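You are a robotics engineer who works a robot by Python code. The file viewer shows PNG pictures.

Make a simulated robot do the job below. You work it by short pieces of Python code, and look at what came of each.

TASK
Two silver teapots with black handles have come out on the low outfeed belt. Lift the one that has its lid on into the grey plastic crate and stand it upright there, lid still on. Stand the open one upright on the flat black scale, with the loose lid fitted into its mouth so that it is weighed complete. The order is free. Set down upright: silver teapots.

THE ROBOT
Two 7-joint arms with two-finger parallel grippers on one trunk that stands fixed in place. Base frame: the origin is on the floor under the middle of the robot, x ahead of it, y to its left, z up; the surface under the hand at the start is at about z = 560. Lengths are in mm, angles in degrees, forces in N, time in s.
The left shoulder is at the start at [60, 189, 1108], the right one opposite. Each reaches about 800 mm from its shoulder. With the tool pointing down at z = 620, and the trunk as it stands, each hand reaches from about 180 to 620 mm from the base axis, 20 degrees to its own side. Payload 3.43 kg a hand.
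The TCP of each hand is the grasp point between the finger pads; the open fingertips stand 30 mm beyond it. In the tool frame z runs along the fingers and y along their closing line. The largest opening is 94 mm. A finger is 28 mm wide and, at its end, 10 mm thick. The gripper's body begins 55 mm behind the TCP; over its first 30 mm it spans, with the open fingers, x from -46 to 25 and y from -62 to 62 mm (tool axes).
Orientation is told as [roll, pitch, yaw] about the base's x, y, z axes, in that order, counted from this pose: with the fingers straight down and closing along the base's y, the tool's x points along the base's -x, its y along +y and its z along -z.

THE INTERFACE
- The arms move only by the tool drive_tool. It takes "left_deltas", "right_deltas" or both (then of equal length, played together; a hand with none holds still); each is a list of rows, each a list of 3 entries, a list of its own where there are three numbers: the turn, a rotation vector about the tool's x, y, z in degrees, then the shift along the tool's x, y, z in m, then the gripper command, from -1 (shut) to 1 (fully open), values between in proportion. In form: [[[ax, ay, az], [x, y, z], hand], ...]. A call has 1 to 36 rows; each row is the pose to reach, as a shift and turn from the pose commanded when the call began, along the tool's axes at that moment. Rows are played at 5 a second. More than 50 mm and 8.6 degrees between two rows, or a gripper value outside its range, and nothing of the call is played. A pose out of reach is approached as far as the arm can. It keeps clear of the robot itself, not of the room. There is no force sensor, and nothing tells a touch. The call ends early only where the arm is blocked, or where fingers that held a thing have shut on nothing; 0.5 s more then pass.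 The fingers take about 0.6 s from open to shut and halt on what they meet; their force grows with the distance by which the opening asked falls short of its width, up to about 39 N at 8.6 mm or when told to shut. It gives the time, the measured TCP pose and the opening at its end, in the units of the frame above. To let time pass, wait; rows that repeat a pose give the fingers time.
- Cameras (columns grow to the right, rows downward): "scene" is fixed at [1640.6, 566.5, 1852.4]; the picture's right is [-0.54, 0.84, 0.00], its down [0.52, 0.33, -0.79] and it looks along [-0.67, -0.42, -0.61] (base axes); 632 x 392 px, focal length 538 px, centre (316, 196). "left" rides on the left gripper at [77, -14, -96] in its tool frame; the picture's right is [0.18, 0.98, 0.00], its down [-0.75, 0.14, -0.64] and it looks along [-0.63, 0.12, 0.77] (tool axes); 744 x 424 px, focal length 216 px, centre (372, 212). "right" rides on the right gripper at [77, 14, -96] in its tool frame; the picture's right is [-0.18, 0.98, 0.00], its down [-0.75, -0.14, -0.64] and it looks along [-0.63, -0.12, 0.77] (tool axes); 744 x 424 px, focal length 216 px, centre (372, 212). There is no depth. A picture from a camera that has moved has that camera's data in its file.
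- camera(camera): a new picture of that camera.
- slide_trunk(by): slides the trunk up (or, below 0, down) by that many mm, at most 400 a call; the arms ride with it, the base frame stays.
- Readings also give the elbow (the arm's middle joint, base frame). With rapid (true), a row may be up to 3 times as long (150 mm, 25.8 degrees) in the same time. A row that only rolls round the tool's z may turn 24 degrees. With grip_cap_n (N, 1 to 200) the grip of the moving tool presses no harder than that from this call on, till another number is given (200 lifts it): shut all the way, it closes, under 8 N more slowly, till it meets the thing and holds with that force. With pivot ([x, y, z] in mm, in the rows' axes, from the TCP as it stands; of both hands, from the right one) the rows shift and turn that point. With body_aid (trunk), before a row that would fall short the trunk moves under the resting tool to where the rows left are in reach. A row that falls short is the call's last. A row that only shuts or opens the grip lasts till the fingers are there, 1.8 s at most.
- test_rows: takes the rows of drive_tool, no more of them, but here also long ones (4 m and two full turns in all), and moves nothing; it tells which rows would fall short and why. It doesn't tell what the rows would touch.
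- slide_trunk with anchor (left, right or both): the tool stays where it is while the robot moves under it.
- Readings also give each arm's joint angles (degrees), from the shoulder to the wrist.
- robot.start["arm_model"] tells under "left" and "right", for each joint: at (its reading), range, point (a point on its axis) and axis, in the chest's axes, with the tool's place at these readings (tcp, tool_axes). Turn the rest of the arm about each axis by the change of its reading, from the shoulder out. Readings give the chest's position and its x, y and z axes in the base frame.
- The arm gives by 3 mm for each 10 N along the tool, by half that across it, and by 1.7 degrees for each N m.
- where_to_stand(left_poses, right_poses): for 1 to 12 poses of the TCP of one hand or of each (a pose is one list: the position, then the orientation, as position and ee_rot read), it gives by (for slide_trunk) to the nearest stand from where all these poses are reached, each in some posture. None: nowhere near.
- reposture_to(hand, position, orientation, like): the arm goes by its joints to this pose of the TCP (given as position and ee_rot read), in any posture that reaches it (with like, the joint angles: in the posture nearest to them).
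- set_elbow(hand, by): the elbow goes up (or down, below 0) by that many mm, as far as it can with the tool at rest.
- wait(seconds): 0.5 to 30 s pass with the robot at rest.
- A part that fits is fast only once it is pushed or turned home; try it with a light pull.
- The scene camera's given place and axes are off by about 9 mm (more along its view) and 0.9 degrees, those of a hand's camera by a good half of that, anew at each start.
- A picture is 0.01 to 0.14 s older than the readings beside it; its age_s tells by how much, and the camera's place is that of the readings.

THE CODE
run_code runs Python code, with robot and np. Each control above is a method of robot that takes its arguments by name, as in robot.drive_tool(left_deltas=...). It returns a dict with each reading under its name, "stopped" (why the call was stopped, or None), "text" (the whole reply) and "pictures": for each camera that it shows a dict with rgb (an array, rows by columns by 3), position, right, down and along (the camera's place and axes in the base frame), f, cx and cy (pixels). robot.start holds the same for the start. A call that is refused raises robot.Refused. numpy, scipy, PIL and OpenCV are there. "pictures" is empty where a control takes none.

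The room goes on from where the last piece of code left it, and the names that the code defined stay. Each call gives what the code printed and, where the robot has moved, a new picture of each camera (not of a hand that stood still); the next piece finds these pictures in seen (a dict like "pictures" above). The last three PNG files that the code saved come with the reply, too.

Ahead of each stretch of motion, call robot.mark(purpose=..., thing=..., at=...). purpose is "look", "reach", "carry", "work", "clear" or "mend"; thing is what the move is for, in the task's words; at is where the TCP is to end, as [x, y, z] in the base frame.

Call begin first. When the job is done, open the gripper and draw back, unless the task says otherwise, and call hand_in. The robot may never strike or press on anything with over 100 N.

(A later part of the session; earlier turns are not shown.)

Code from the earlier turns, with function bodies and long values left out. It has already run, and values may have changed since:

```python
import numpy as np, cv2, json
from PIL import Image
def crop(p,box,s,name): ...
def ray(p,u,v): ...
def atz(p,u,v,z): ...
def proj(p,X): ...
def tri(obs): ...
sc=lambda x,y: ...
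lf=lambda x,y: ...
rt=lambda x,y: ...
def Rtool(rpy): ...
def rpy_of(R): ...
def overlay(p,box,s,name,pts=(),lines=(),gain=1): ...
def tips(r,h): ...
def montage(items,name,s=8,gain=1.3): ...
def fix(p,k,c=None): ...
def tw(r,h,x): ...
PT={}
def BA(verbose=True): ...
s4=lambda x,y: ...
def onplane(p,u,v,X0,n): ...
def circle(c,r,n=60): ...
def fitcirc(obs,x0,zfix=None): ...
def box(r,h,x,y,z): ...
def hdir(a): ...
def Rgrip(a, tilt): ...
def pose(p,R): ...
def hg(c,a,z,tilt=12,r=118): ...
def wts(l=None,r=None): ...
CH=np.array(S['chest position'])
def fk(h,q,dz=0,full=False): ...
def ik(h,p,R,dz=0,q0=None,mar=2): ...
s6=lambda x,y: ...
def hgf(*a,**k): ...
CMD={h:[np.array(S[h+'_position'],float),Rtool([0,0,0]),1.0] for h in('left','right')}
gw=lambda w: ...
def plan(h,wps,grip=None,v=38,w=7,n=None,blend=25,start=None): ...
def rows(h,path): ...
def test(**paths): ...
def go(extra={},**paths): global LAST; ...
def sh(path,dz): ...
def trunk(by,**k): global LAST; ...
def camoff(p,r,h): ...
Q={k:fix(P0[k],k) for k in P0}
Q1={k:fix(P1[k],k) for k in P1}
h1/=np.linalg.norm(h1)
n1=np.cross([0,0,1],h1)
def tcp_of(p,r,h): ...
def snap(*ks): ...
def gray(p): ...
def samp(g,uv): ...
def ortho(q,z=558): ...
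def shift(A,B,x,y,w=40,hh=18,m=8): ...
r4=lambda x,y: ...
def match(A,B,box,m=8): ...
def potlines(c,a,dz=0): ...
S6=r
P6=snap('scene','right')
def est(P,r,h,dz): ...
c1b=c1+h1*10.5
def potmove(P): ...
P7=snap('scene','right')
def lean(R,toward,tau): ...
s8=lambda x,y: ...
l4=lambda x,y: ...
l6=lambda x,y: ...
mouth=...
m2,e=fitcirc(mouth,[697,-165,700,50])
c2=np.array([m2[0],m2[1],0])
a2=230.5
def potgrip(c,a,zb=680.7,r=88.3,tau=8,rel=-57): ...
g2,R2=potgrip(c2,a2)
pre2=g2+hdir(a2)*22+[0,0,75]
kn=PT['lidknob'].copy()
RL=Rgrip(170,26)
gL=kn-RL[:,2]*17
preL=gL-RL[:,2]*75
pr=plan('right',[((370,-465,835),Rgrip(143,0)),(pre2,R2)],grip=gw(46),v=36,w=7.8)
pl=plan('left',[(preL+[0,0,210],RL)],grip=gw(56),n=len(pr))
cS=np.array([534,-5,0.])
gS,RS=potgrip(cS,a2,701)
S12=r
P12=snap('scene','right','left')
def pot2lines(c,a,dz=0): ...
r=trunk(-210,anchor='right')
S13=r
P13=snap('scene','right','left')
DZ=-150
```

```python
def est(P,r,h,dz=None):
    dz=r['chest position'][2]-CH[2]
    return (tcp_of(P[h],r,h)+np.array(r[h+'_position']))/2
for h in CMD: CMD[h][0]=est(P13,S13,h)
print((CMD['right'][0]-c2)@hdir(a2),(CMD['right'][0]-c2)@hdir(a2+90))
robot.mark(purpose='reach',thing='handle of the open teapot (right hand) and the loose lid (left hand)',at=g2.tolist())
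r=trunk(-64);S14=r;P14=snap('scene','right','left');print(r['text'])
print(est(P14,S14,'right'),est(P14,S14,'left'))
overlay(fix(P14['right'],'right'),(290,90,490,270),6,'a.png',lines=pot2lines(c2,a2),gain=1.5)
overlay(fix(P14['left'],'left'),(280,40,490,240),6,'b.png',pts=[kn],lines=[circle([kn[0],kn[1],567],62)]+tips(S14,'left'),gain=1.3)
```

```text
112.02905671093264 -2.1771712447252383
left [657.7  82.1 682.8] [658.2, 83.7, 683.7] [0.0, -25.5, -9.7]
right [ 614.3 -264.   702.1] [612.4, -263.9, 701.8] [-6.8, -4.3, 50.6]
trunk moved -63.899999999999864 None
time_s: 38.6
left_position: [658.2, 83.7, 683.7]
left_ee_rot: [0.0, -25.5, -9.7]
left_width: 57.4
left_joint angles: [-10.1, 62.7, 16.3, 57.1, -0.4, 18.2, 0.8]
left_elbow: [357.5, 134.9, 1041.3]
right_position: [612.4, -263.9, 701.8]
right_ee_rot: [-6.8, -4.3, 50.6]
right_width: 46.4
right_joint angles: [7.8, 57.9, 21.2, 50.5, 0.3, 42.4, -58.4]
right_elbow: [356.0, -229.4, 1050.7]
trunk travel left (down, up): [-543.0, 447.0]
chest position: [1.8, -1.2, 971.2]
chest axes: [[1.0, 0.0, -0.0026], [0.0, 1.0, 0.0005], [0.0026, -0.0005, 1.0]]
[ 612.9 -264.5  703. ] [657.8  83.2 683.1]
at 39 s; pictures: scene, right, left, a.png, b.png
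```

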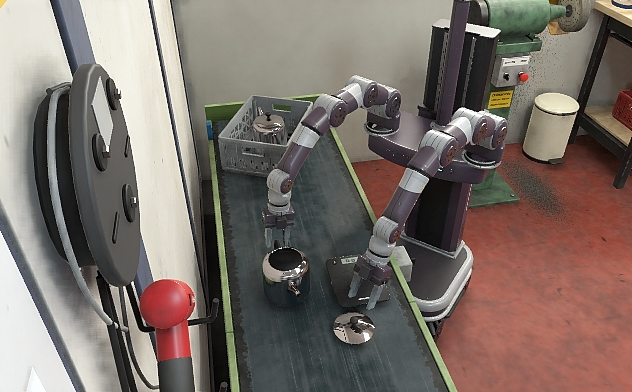

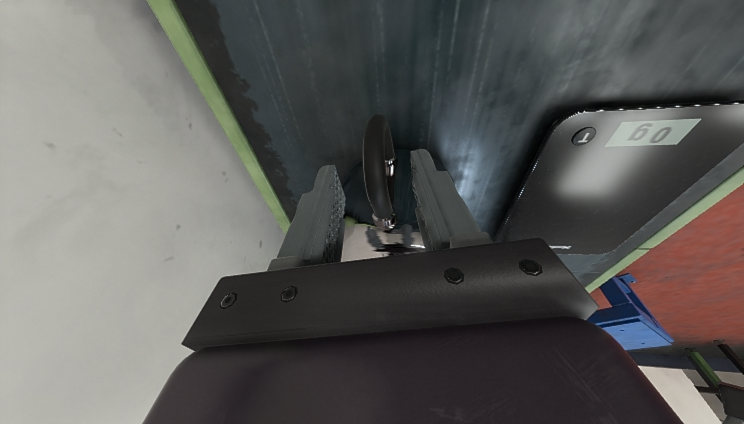

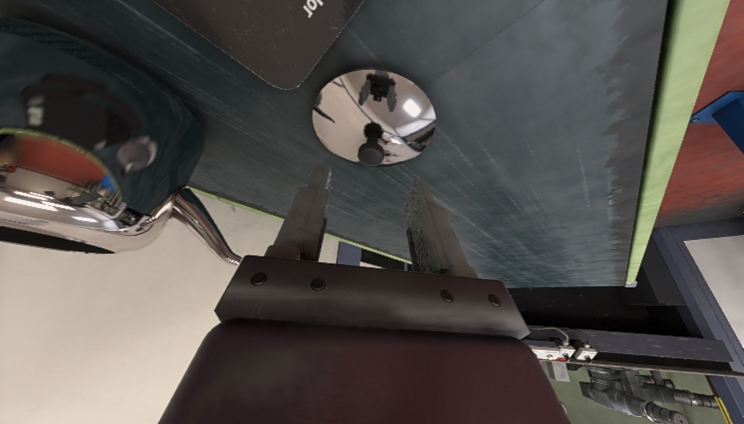

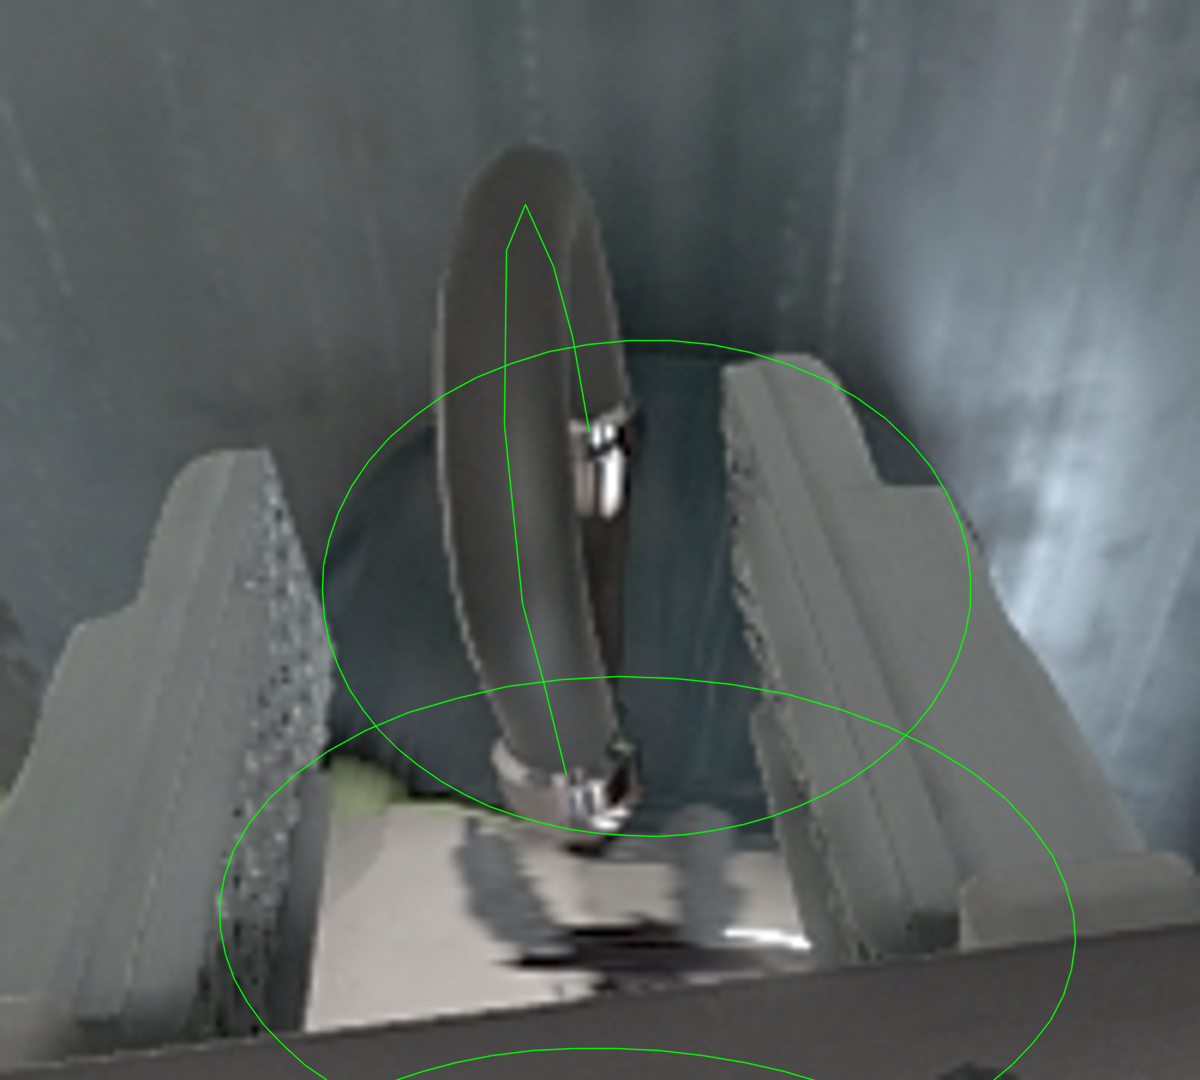

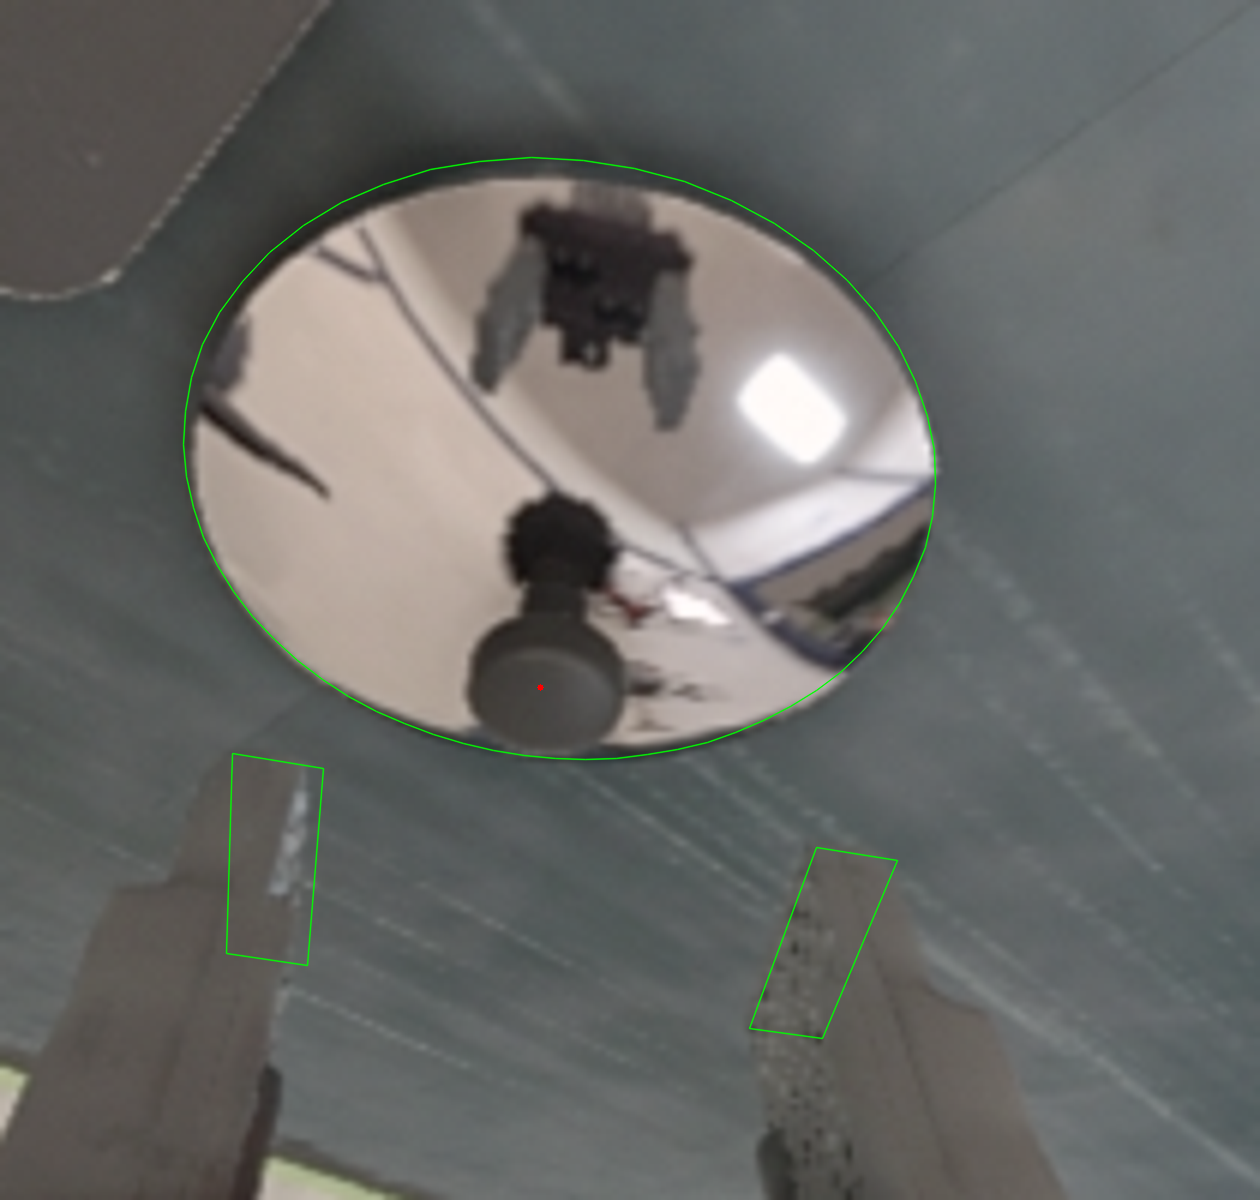

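```python
print(tri([(fix(P12['left'],'left'),382.4,32.2),(fix(P13['left'],'left'),280+571/6,60+289/6),(fix(P14['left'],'left'),280+547/6,40+682/6),(Q1['left'],384.4,170.5),(Q['left'],385.75,181.75),(Q['scene'],354.2,320)]))
l14=lambda x,y:(fix(P14['left'],'left'),280+x/6,40+y/6)
l13=lambda x,y:(fix(P13['left'],'left'),280+x/6,60+y/6)
print(fitcirc([l14(*a) for a in[(196,440),(235,320),(320,240),(440,188),(540,177),(680,198),(800,258),(900,365),(939,470),(915,575),(845,675),(300,660),(215,545)]]+[l13(*a) for a in[(255,90),(290,240),(390,360),(590,422),(750,385),(880,245),(917,100)]],[699,75,567,61]))
X=atz(fix(P6['right'],'right'),376.5,204,686.5);print('pot1 grip rel',(X-est(P6,S6,'right'))@h1,(X-est(P6,S6,'right'))@n1,(X-c1b)@h1)
for P,uv in((P12,(280+650/6,70+592/6)),(P13,(280+648/6,70+588/6)),(P14,(290+563/6,90+778/6))):
    X=atz(fix(P['right'],'right'),*uv,686.5);print((X-c2)@hdir(a2),(X-c2)@hdir(a2+90))
for uv,z in[((505,400),672),((522,600),683),((562,745),680)]:
    X=atz(fix(P14['right'],'right'),290+uv[0]/6,90+uv[1]/6,z);print('bar',(X-c2)@hdir(a2),(X-c2)@hdir(a2+90))
```

```text
(array([699.5,  76.1, 599.3]), [1.5, 0.5, 0.8, 0.9, 0.3, 1.0])
(array([699.8,  76.3, 568.3,  61.1]), np.float64(0.45573725133696474))
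pot1 grip rel -4.148348786922999 1.01505995817537 82.44827968656286
81.54636589239408 -1.459255174563751
82.44528050805238 -1.6598612509858226
81.49498115898011 -1.0395008033246862
bar 123.82258719998414 -0.3127889483020788
bar 106.05836222091506 0.04863091826987977
bar 80.45918872437706 -0.4327119360211418
at 39 s; pictures: none, as the robot has not moved
```

```python
CMD['right'][0]=np.array([613.5,-264.2,702.6]);CMD['left'][0]=np.array([657.8,82.8,683.0])
CMD['left'][1]=Rtool(S14['left_ee_rot']);RL=CMD['left'][1].copy()
kn=np.array([699.6,76.2,599.5]);gL=kn-RL[:,2]*17.5
g2,R2=potgrip(c2+hdir(a2+90)*-0.5,a2,r=87.3)
pr=plan('right',[(g2+hdir(a2)*8,R2),(g2,R2)],grip=gw(24),n=7,v=6,blend=3)
pl=plan('left',[(gL,RL)],grip=gw(42),n=7)
t=robot.test_rows(right_deltas=rows('right',pr),left_deltas=rows('left',pl));print(t['text'])
robot.mark(purpose='reach',thing='handle of the open teapot (right hand) and knob of the loose lid (left hand)',at=g2.tolist())
if 'every row' in t['text']:
    r=go(right=pr+[(g2,R2,-1)],left=pl+[(gL,RL,-1)]);S15=r;P15=snap('scene','right','left')
    print(est(P15,S15,'right'),est(P15,S15,'left'))
    montage([(P7['right'],(320,70,480,270)),(P15['right'],(320,70,480,270))],'b.png',s=5,gain=1.7)
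    montage([(P14['scene'],(250,200,400,355)),(P15['scene'],(250,200,400,355))],'a.png',s=5)
    montage([(P15['left'],(270,100,470,270))],'c.png',s=6)
```

```text
every row is in reach
right cmd [ 629.8 -245.8  691.6] [-6.7 -4.3 50.8] got [630.2, -245.1, 690.9] [-7.0, -4.1, 50.8] 13.4 [5.4, 63.5, 18.2, 45.4, -0.7, 44.7, -55.5]
left cmd [692.2  77.5 615.3] [  0.  -25.5  -9.7] got [693.5, 77.7, 616.9] [0.0, -25.8, -9.9] 24.4 [-10.0, 86.6, 5.7, 35.2, -0.2, 26.6, 0.3]
t 41.3 chest [1.5, -1.1, 971.2] stopped None
[ 630.3 -245.1  692. ] [692.6  77.6 616.8]
at 41 s; pictures: scene, right, left, b.png, a.png, c.png
```

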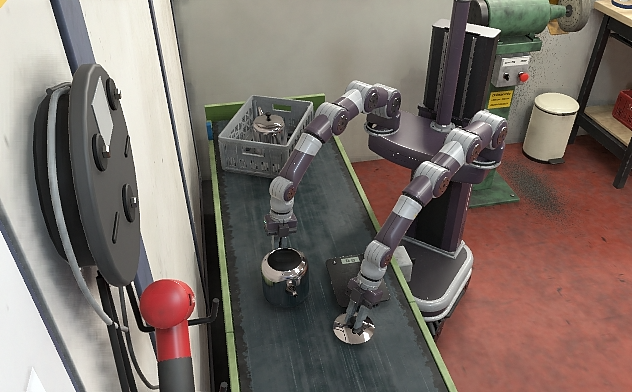

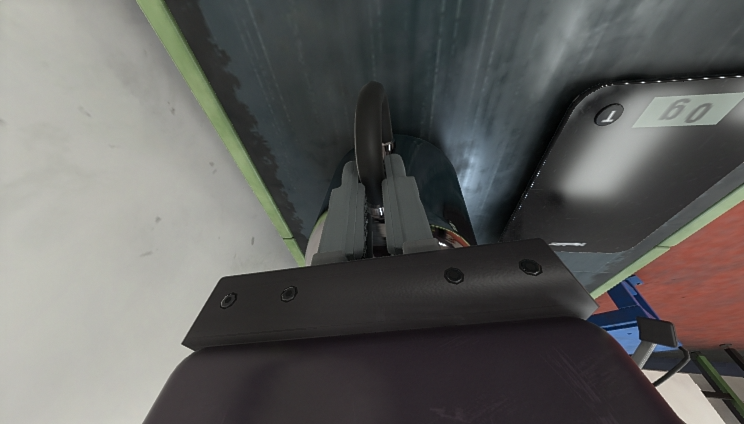

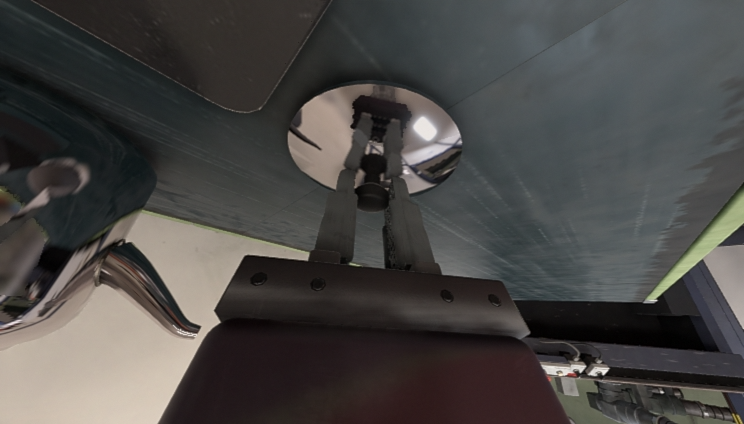

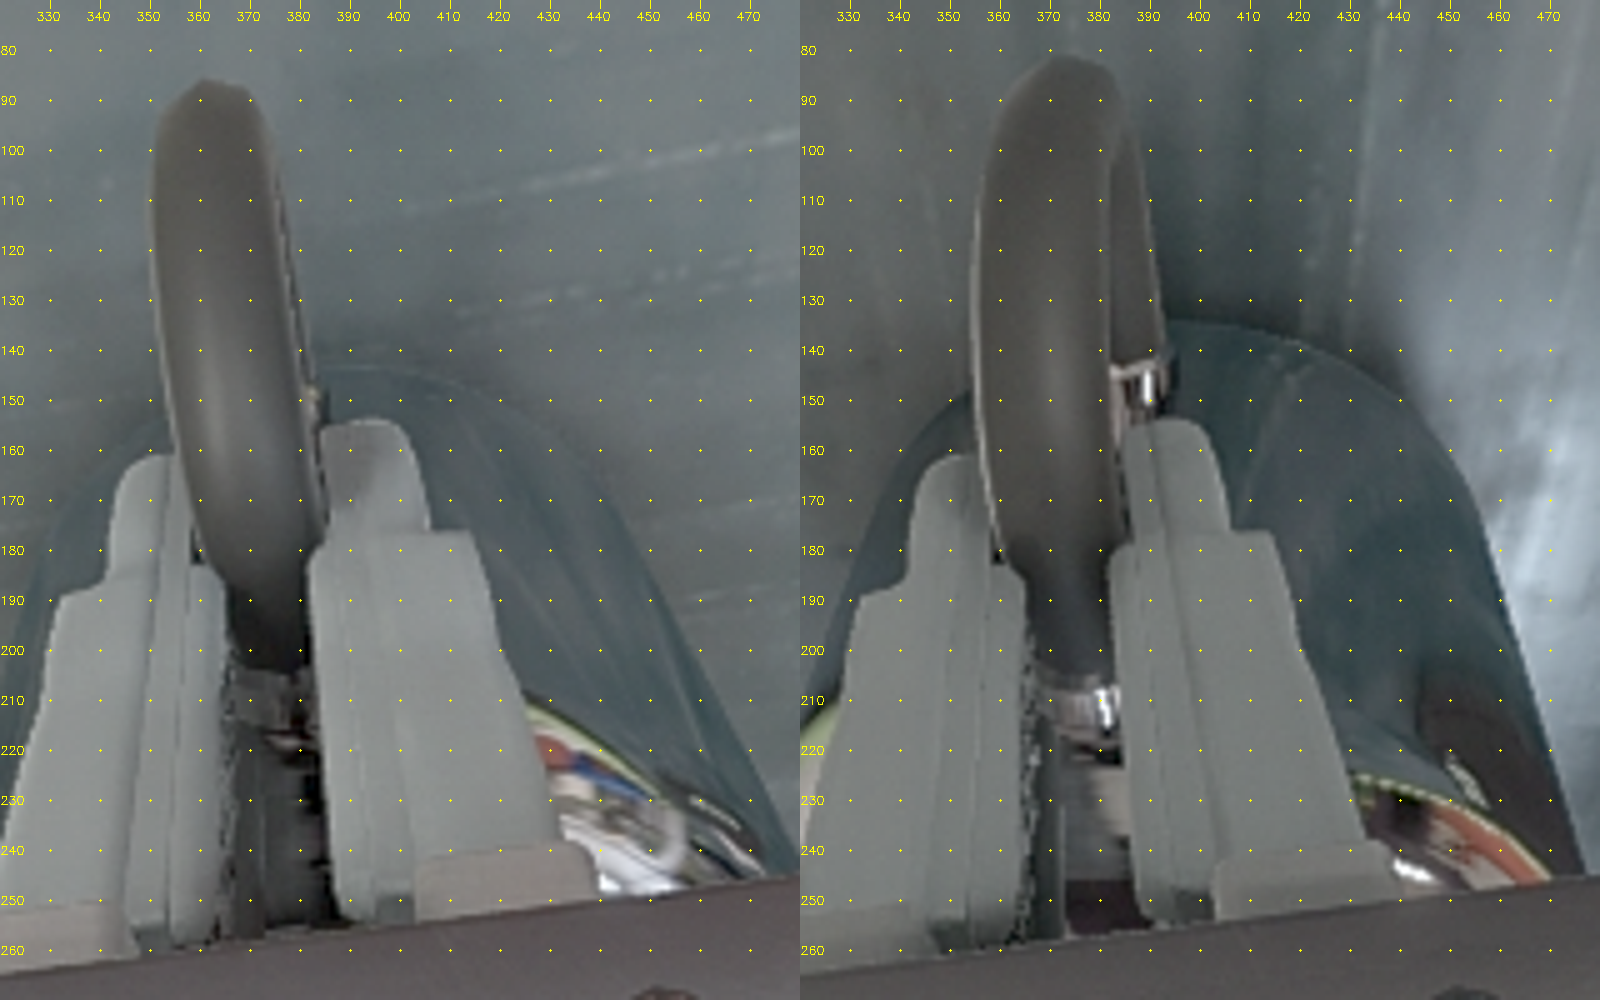

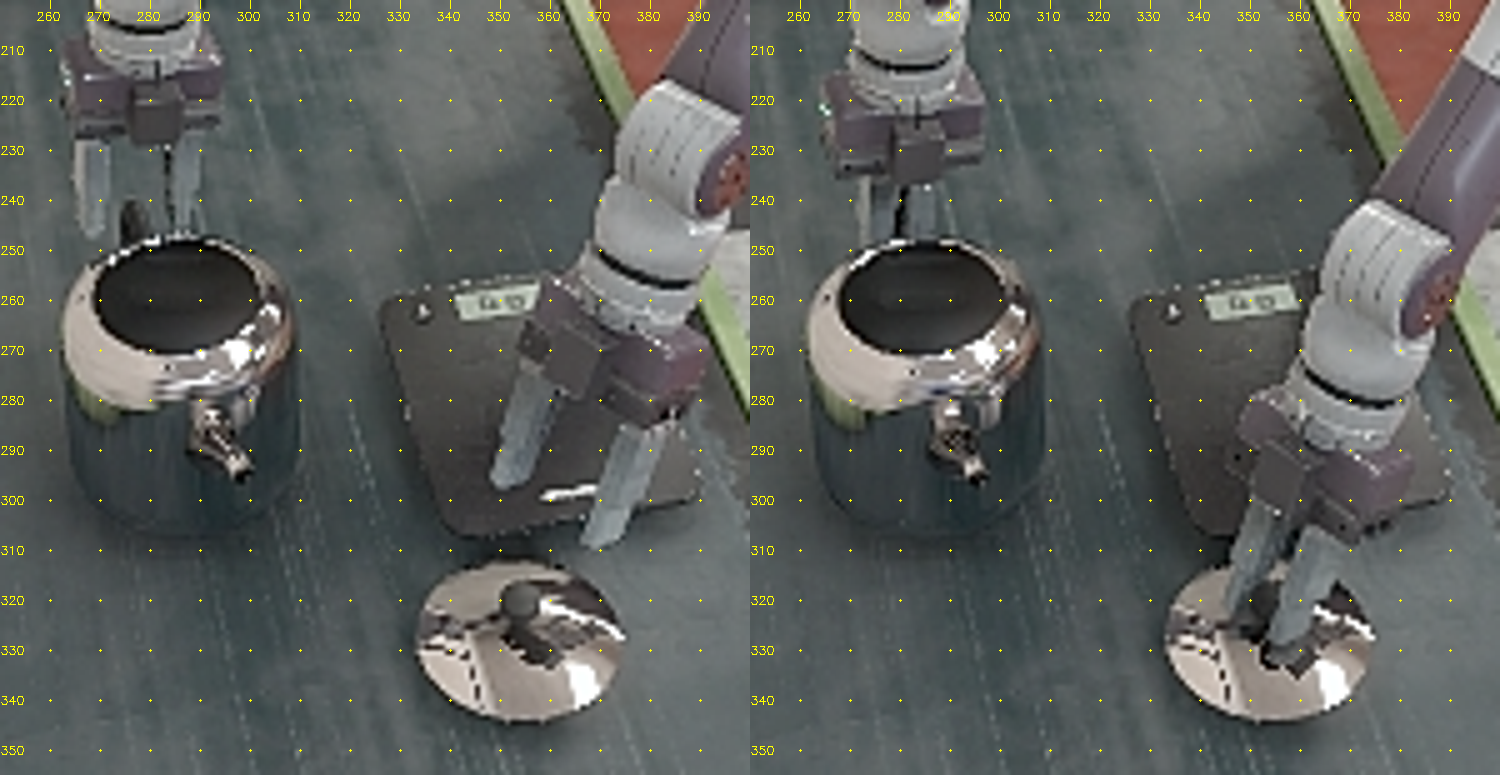

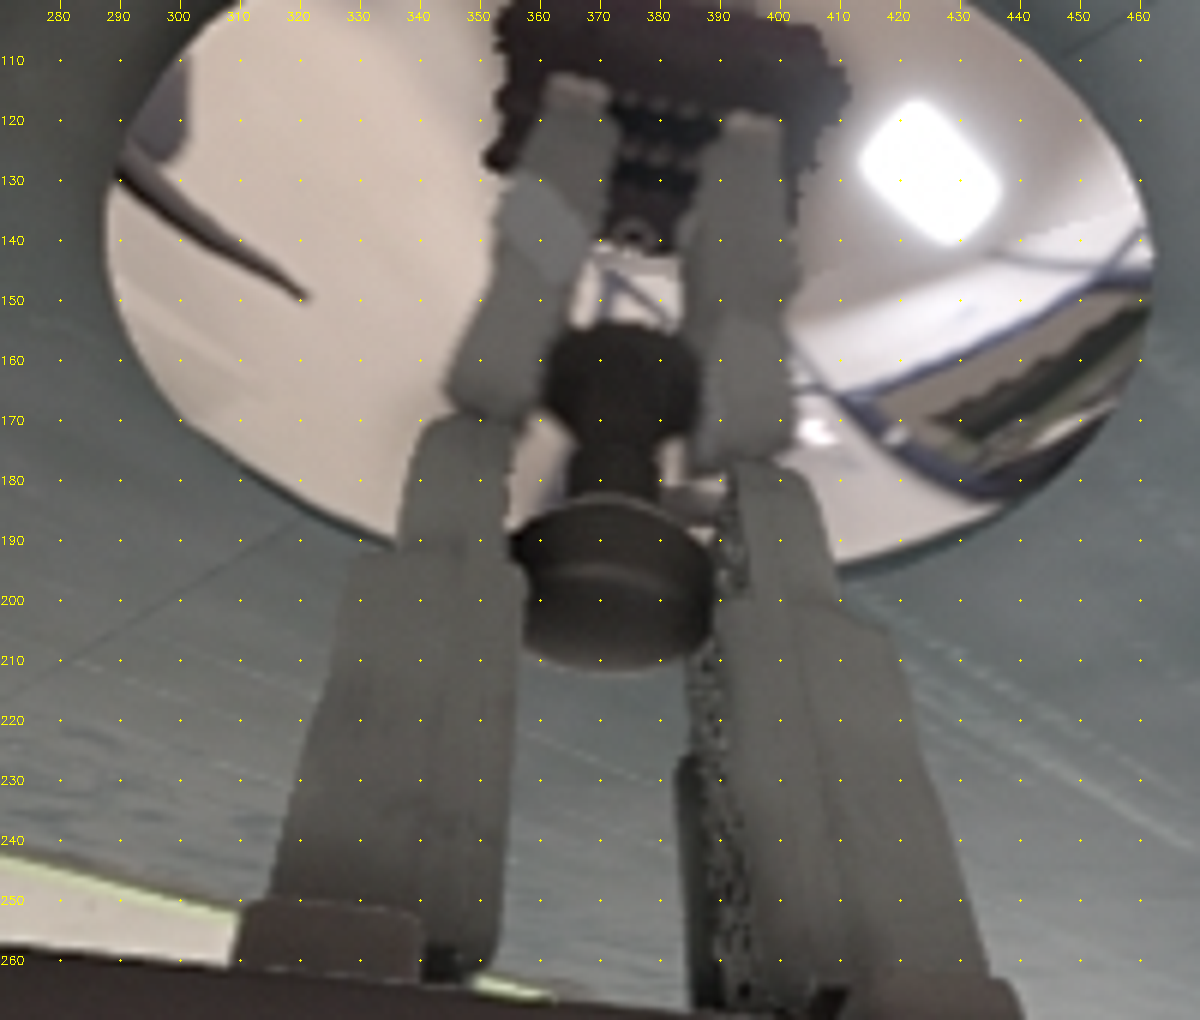

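```python
gS=g2+(cS-c2)+[0,0,20]
robot.mark(purpose='carry',thing='open teapot, onto the black scale (the left hand lifts the loose lid)',at=gS.tolist())
pl=plan('left',[(gL+[0,0,40],RL),(gL+[-30,5,225],RL)],v=32)
pr=plan('right',[(g2+[0,0,25],R2),(g2+[-6,6,44],R2)],n=len(pl),blend=6)
t=robot.test_rows(right_deltas=rows('right',pr),left_deltas=rows('left',pl));print(t['text'])
if 'every row' in t['text']:
    r=go(right=pr,left=pl);S16=r;P16=snap('scene','right','left')
    print(est(P16,S16,'right'),est(P16,S16,'left'))
    montage([(P15['right'],(320,70,480,270)),(P16['right'],(320,70,480,270))],'b.png',s=5,gain=1.7)
    montage([(P15['scene'],(250,200,400,355)),(P16['scene'],(250,200,400,355))],'a.png',s=5)
    montage([(P15['left'],(275,60,475,230)),(P16['left'],(275,60,475,230))],'c.png',s=4)
```

```text
every row is in reach
right cmd [ 623.8 -239.8  735.6] [-6.7 -4.3 50.8] got [623.6, -239.8, 734.6] [-6.5, -4.3, 50.6] 13.4 [5.1, 56.2, 19.0, 50.1, -0.3, 46.6, -55.4]
left cmd [662.2  82.5 840.3] [  0.  -25.5  -9.7] got [661.7, 82.6, 841.1] [-0.1, -25.7, -9.7] 24.4 [-10.0, 46.5, 11.7, 62.3, 0.0, 33.6, 0.3]
t 43.8 chest [3.8, -0.2, 971.4] stopped None
[ 623.9 -239.9  734.9] [661.9  82.2 841. ]
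at 44 s; pictures: scene, right, left, b.png, a.png, c.png
```

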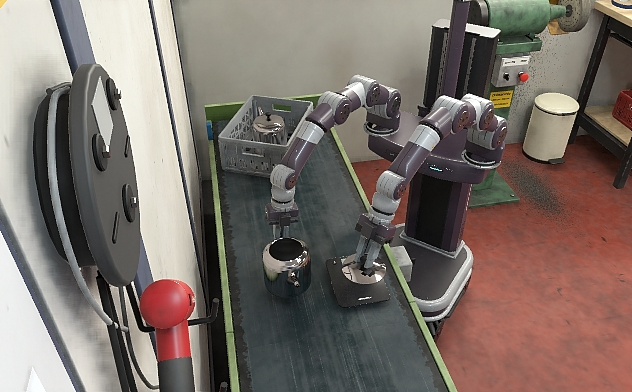

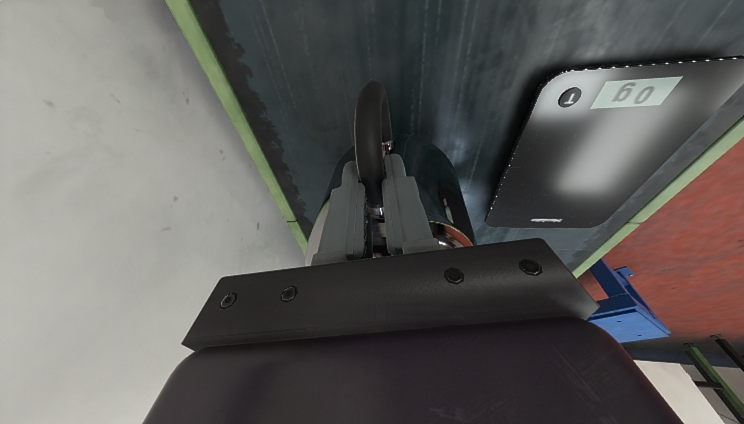

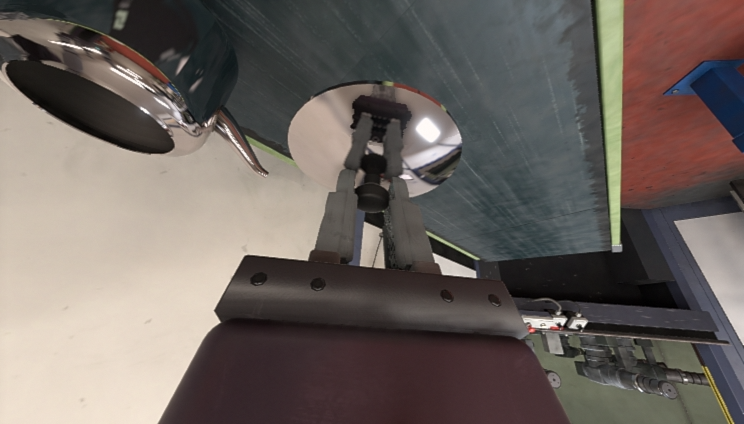

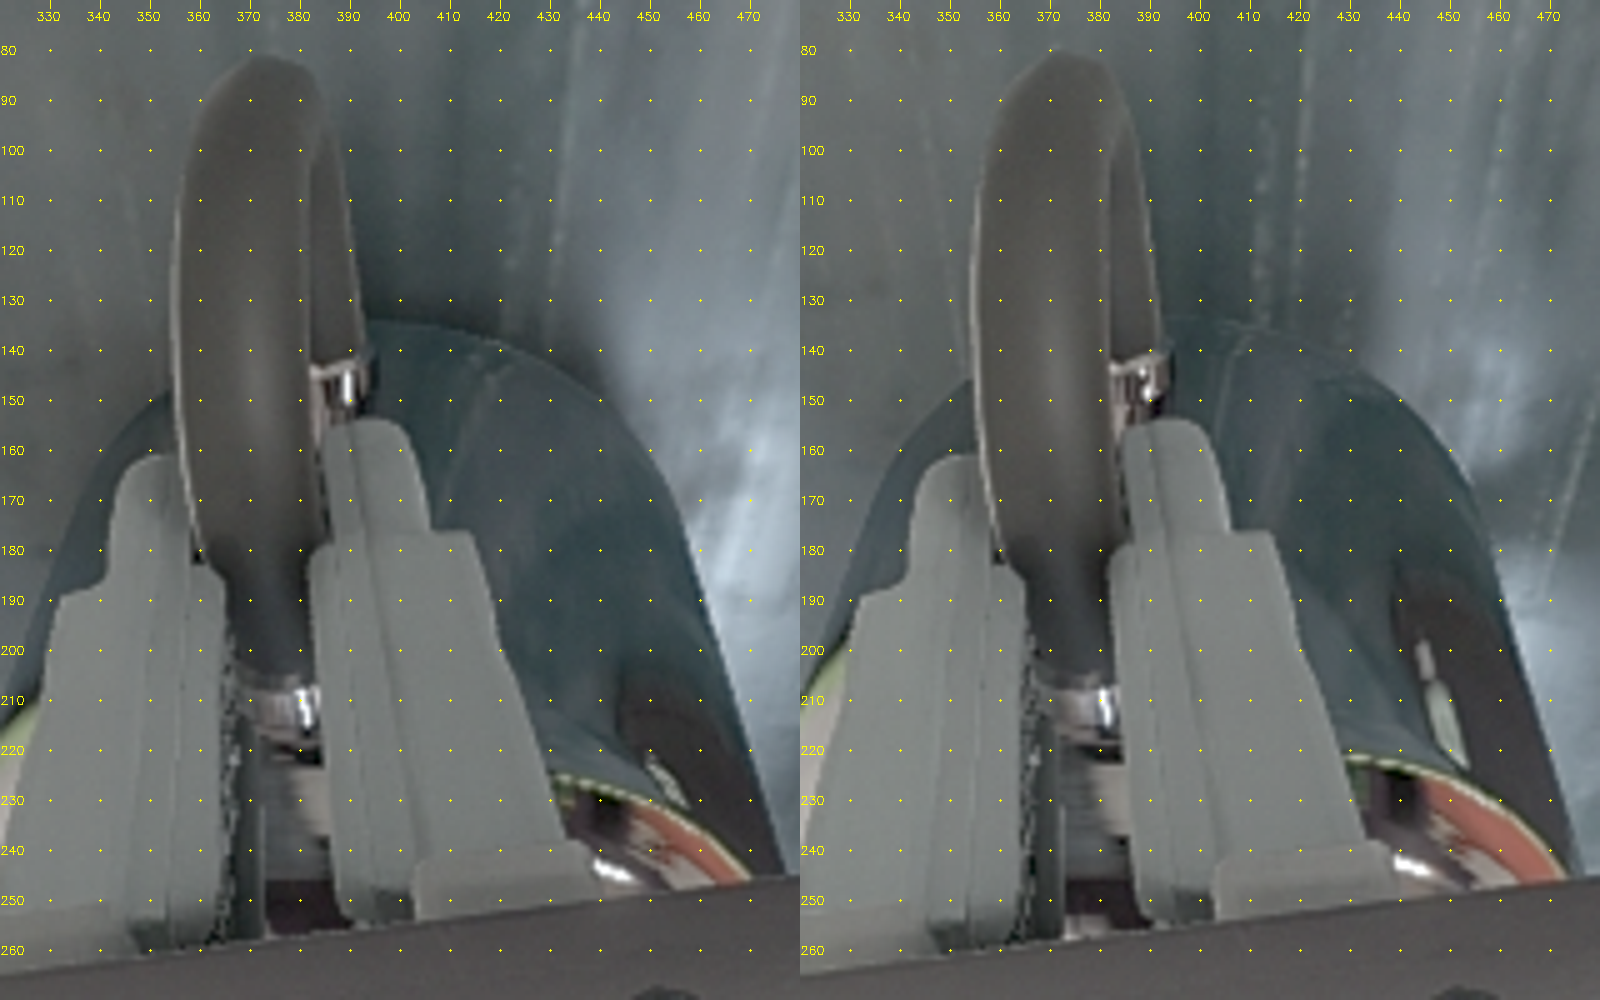

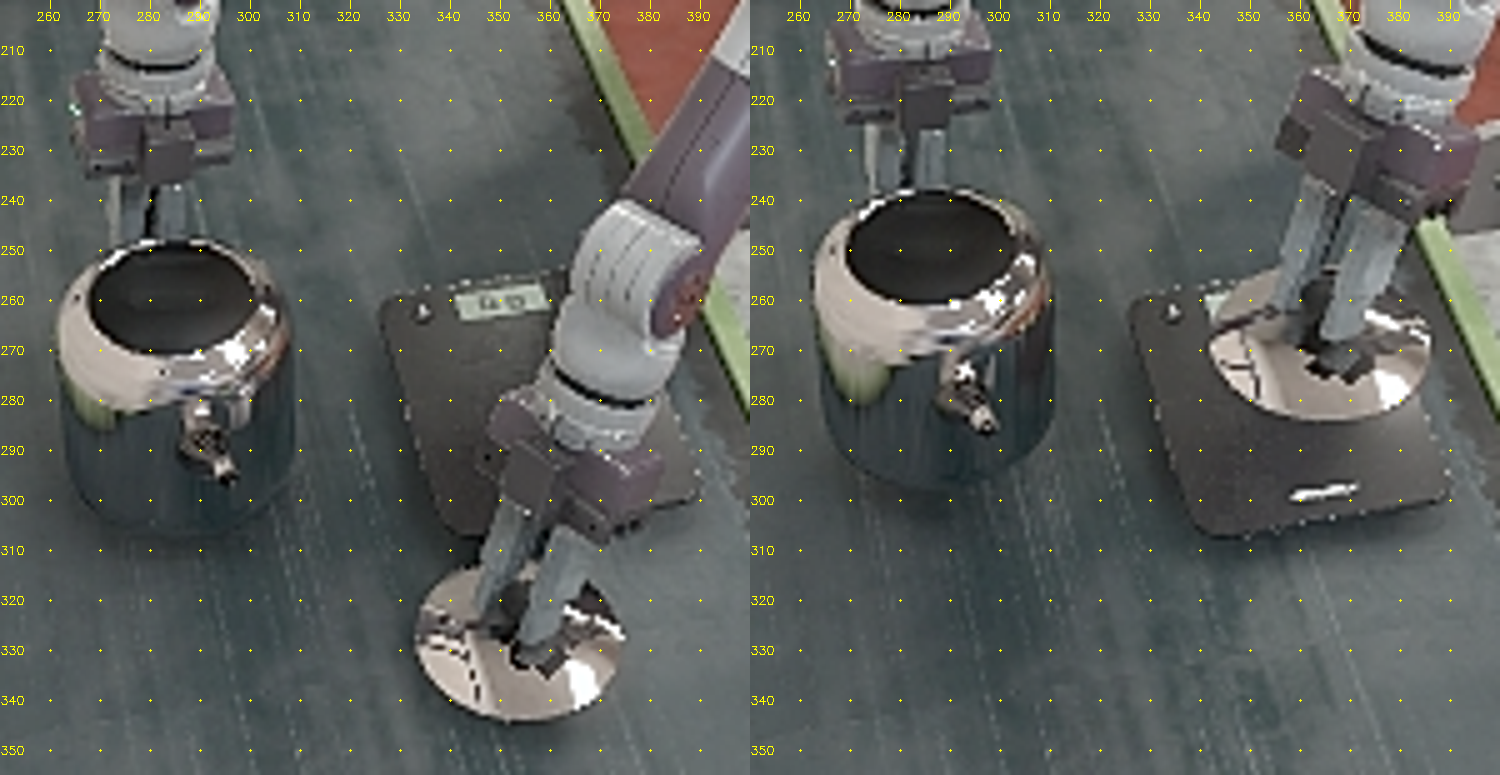

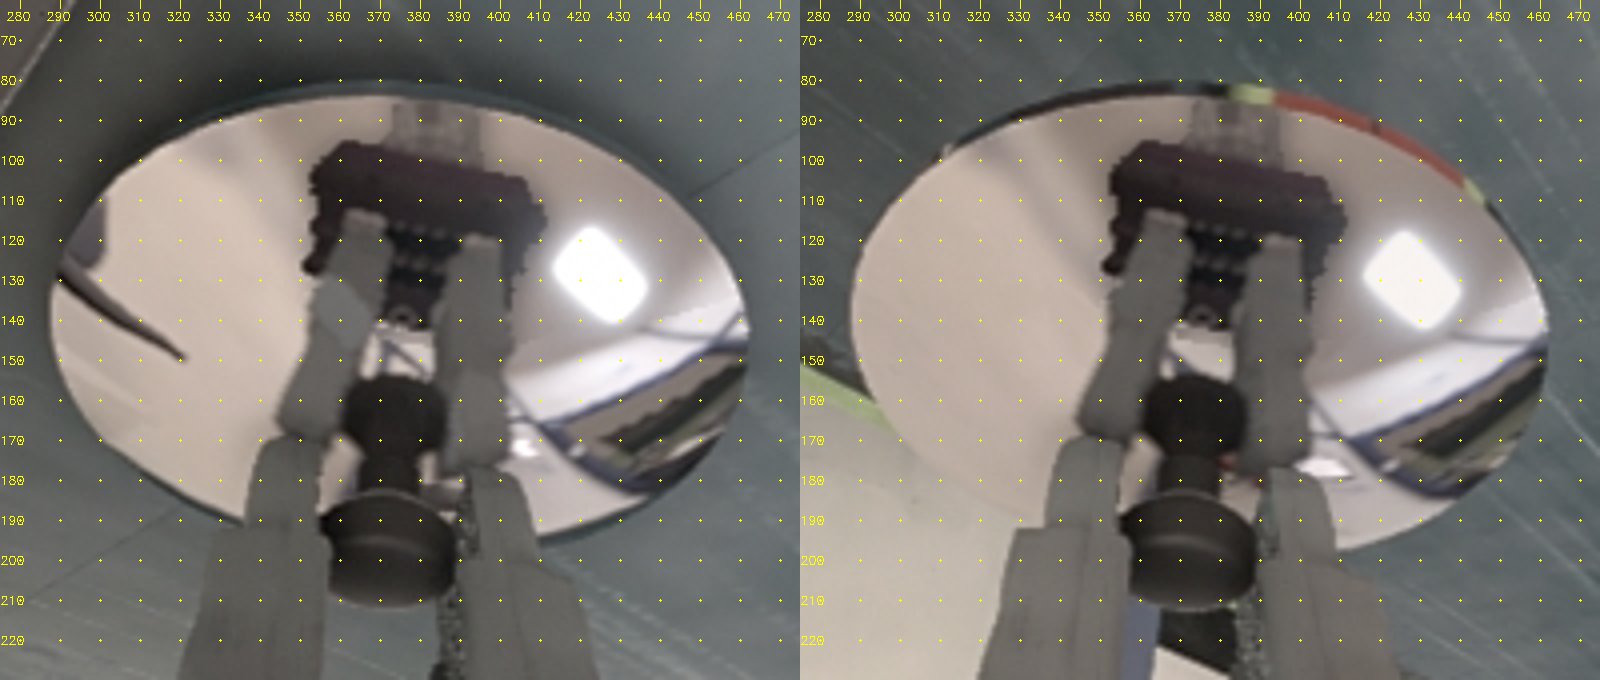

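```python
cS=np.array([533,-6,0.]);gS=g2+(cS-c2)+[0,0,18]
robot.mark(purpose='carry',thing='open teapot, onto the black scale',at=gS.tolist())
pr=plan('right',[(gS+[0,0,26],R2),(gS+[0,0,14],R2)],v=26,blend=6)
pr+=[(gS+[0,0,d],R2,-1) for d in(8,4,1.5,0)]
t=robot.test_rows(right_deltas=rows('right',pr));print(t['text'])
if 'every row' in t['text']:
    r=go(right=pr);S17=r;P17=snap('scene','right','left')
    print(est(P17,S17,'right'))
    montage([(P16['right'],(300,50,480,270)),(P17['right'],(300,50,480,270))],'b.png',s=4,gain=1.5)
    montage([(P17['scene'],(300,170,420,320))],'a.png',s=6)
    Image.fromarray(P17['left']['rgb']).save('c.png')
```

```text
every row is in reach
right cmd [475.6 -72.9 709.6] [-6.7 -4.3 50.8] got [474.8, -71.7, 710.7] [-6.9, -4.5, 50.7] 13.4 [-17.3, 29.7, 39.7, 81.3, -8.8, 21.7, -25.1]
t 47.2 chest [2.8, -0.2, 971.8] stopped None
[474.7 -72.1 710.7]
at 47 s; pictures: scene, right, b.png, a.png, c.png
```

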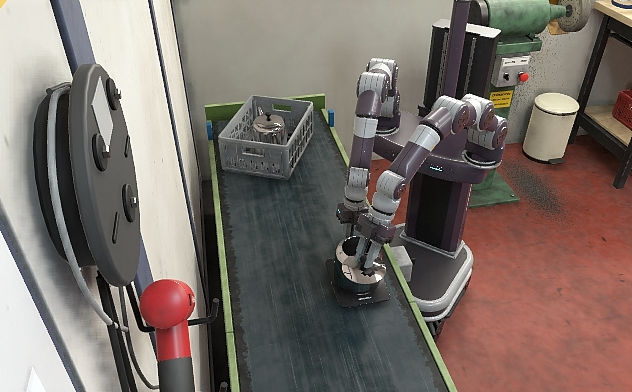

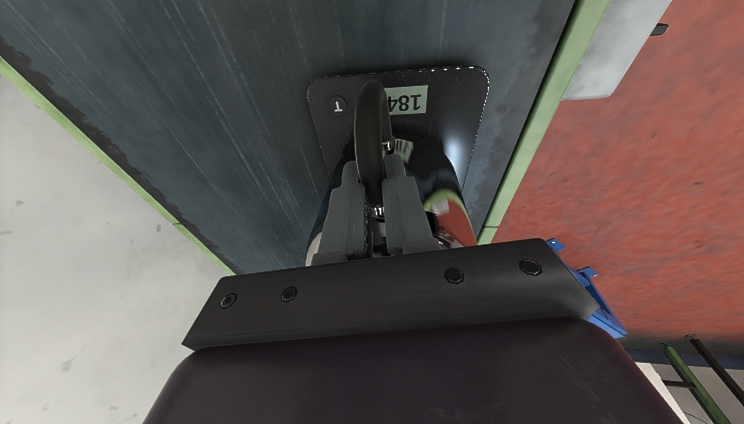

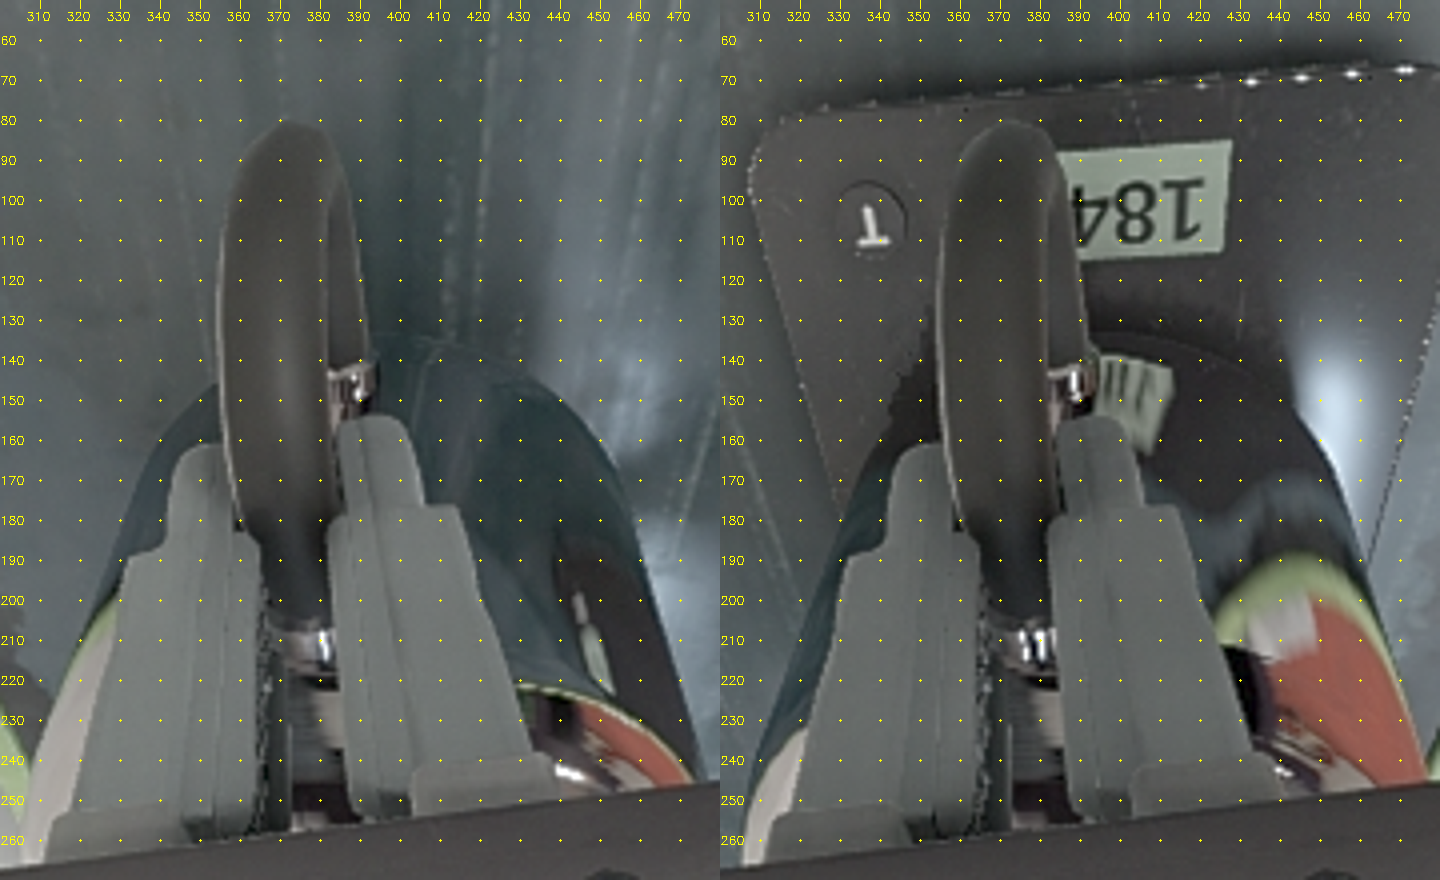

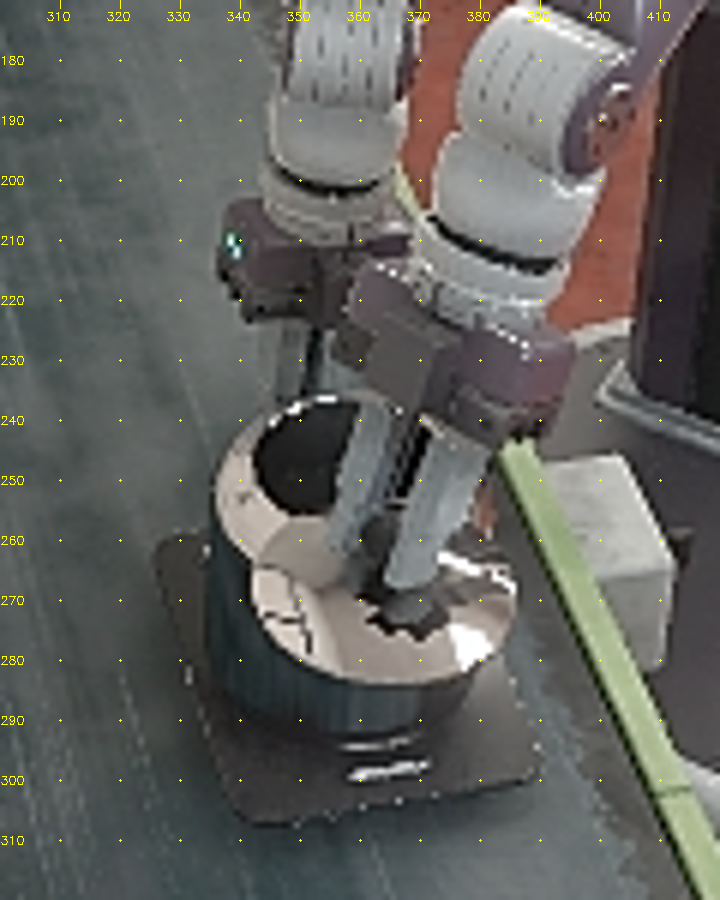

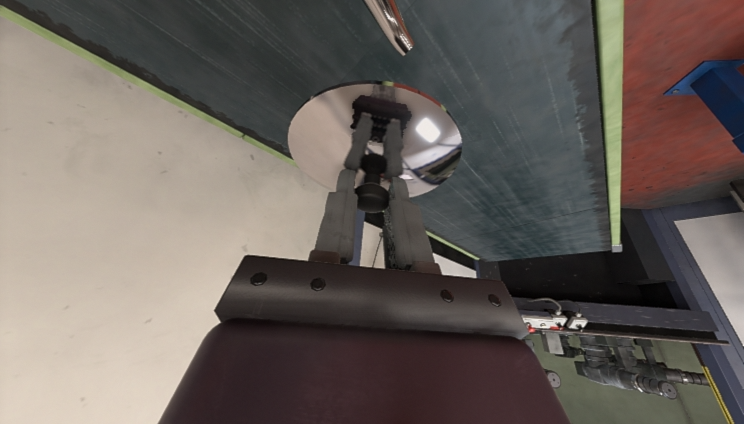

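```python
p0=CMD['right'][0].copy()
back,RB=hg(cS,246,795,24,205)
seat=np.array([525.,-5.5,773.6]);hov=seat+[0,0,42]
pr=[(p0+[0,0,-1],R2,-1),(p0+[0,0,-1],R2,gw(36))]
robot.mark(purpose='clear',thing='open teapot, on the black scale',at=back.tolist())
pr2=plan('right',[(p0+hdir(a2)*16+[0,0,32],R2),(p0+hdir(a2)*45+[0,0,62],R2),(back,RB)],grip=1,v=24,w=5,start=pr[-1],blend=10)
pr+=pr2
pl2=plan('left',[(hov+[0,0,8],RL),(hov,RL)],v=30,blend=6)
pl=[tuple(CMD['left'])]*6+pl2
n=max(len(pr),len(pl));print(len(pr),len(pl))
pr+=[pr[-1]]*(n-len(pr));pl+=[pl[-1]]*(n-len(pl))
print([int(np.linalg.norm(a[0]-b[0])) for a,b in zip(pr,pl)])
t=robot.test_rows(right_deltas=rows('right',pr),left_deltas=rows('left',pl));print(t['text'])
if 'every row' in t['text']:
    r=go(right=pr,left=pl);S18=r;P18=snap('scene','right','left')
    print(est(P18,S18,'right'),est(P18,S18,'left'))
    montage([(P18['right'],(290,80,470,270))],'b.png',s=7,gain=1.4)
    montage([(P18['scene'],(315,200,405,315))],'a.png',s=10)
    montage([(P18['left'],(240,0,520,230))],'c.png',s=5)
```

```text
13 14
[276, 276, 275, 276, 281, 290, 292, 279, 263, 247, 233, 219, 206, 203]
every row is in reach
right cmd [ 449.6 -193.3  795. ] [  0. -24.  66.] got [449.8, -193.6, 794.1] [0.2, -24.0, 66.0] 93.7 [12.7, 9.4, 48.7, 86.5, 40.6, 37.8, -111.9]
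left cmd [525.   -5.5 815.6] [  0.  -25.5  -9.7] got [522.3, -5.3, 813.2] [-0.2, -25.7, -9.7] 24.4 [-25.5, 24.4, 28.8, 86.9, -24.3, 16.3, 37.7]
t 50.7 chest [2.9, -0.6, 973.1] stopped None
[ 450.  -194.   794.8] [522.6  -5.2 813.2]
at 51 s; pictures: scene, right, left, b.png, a.png, c.png
```

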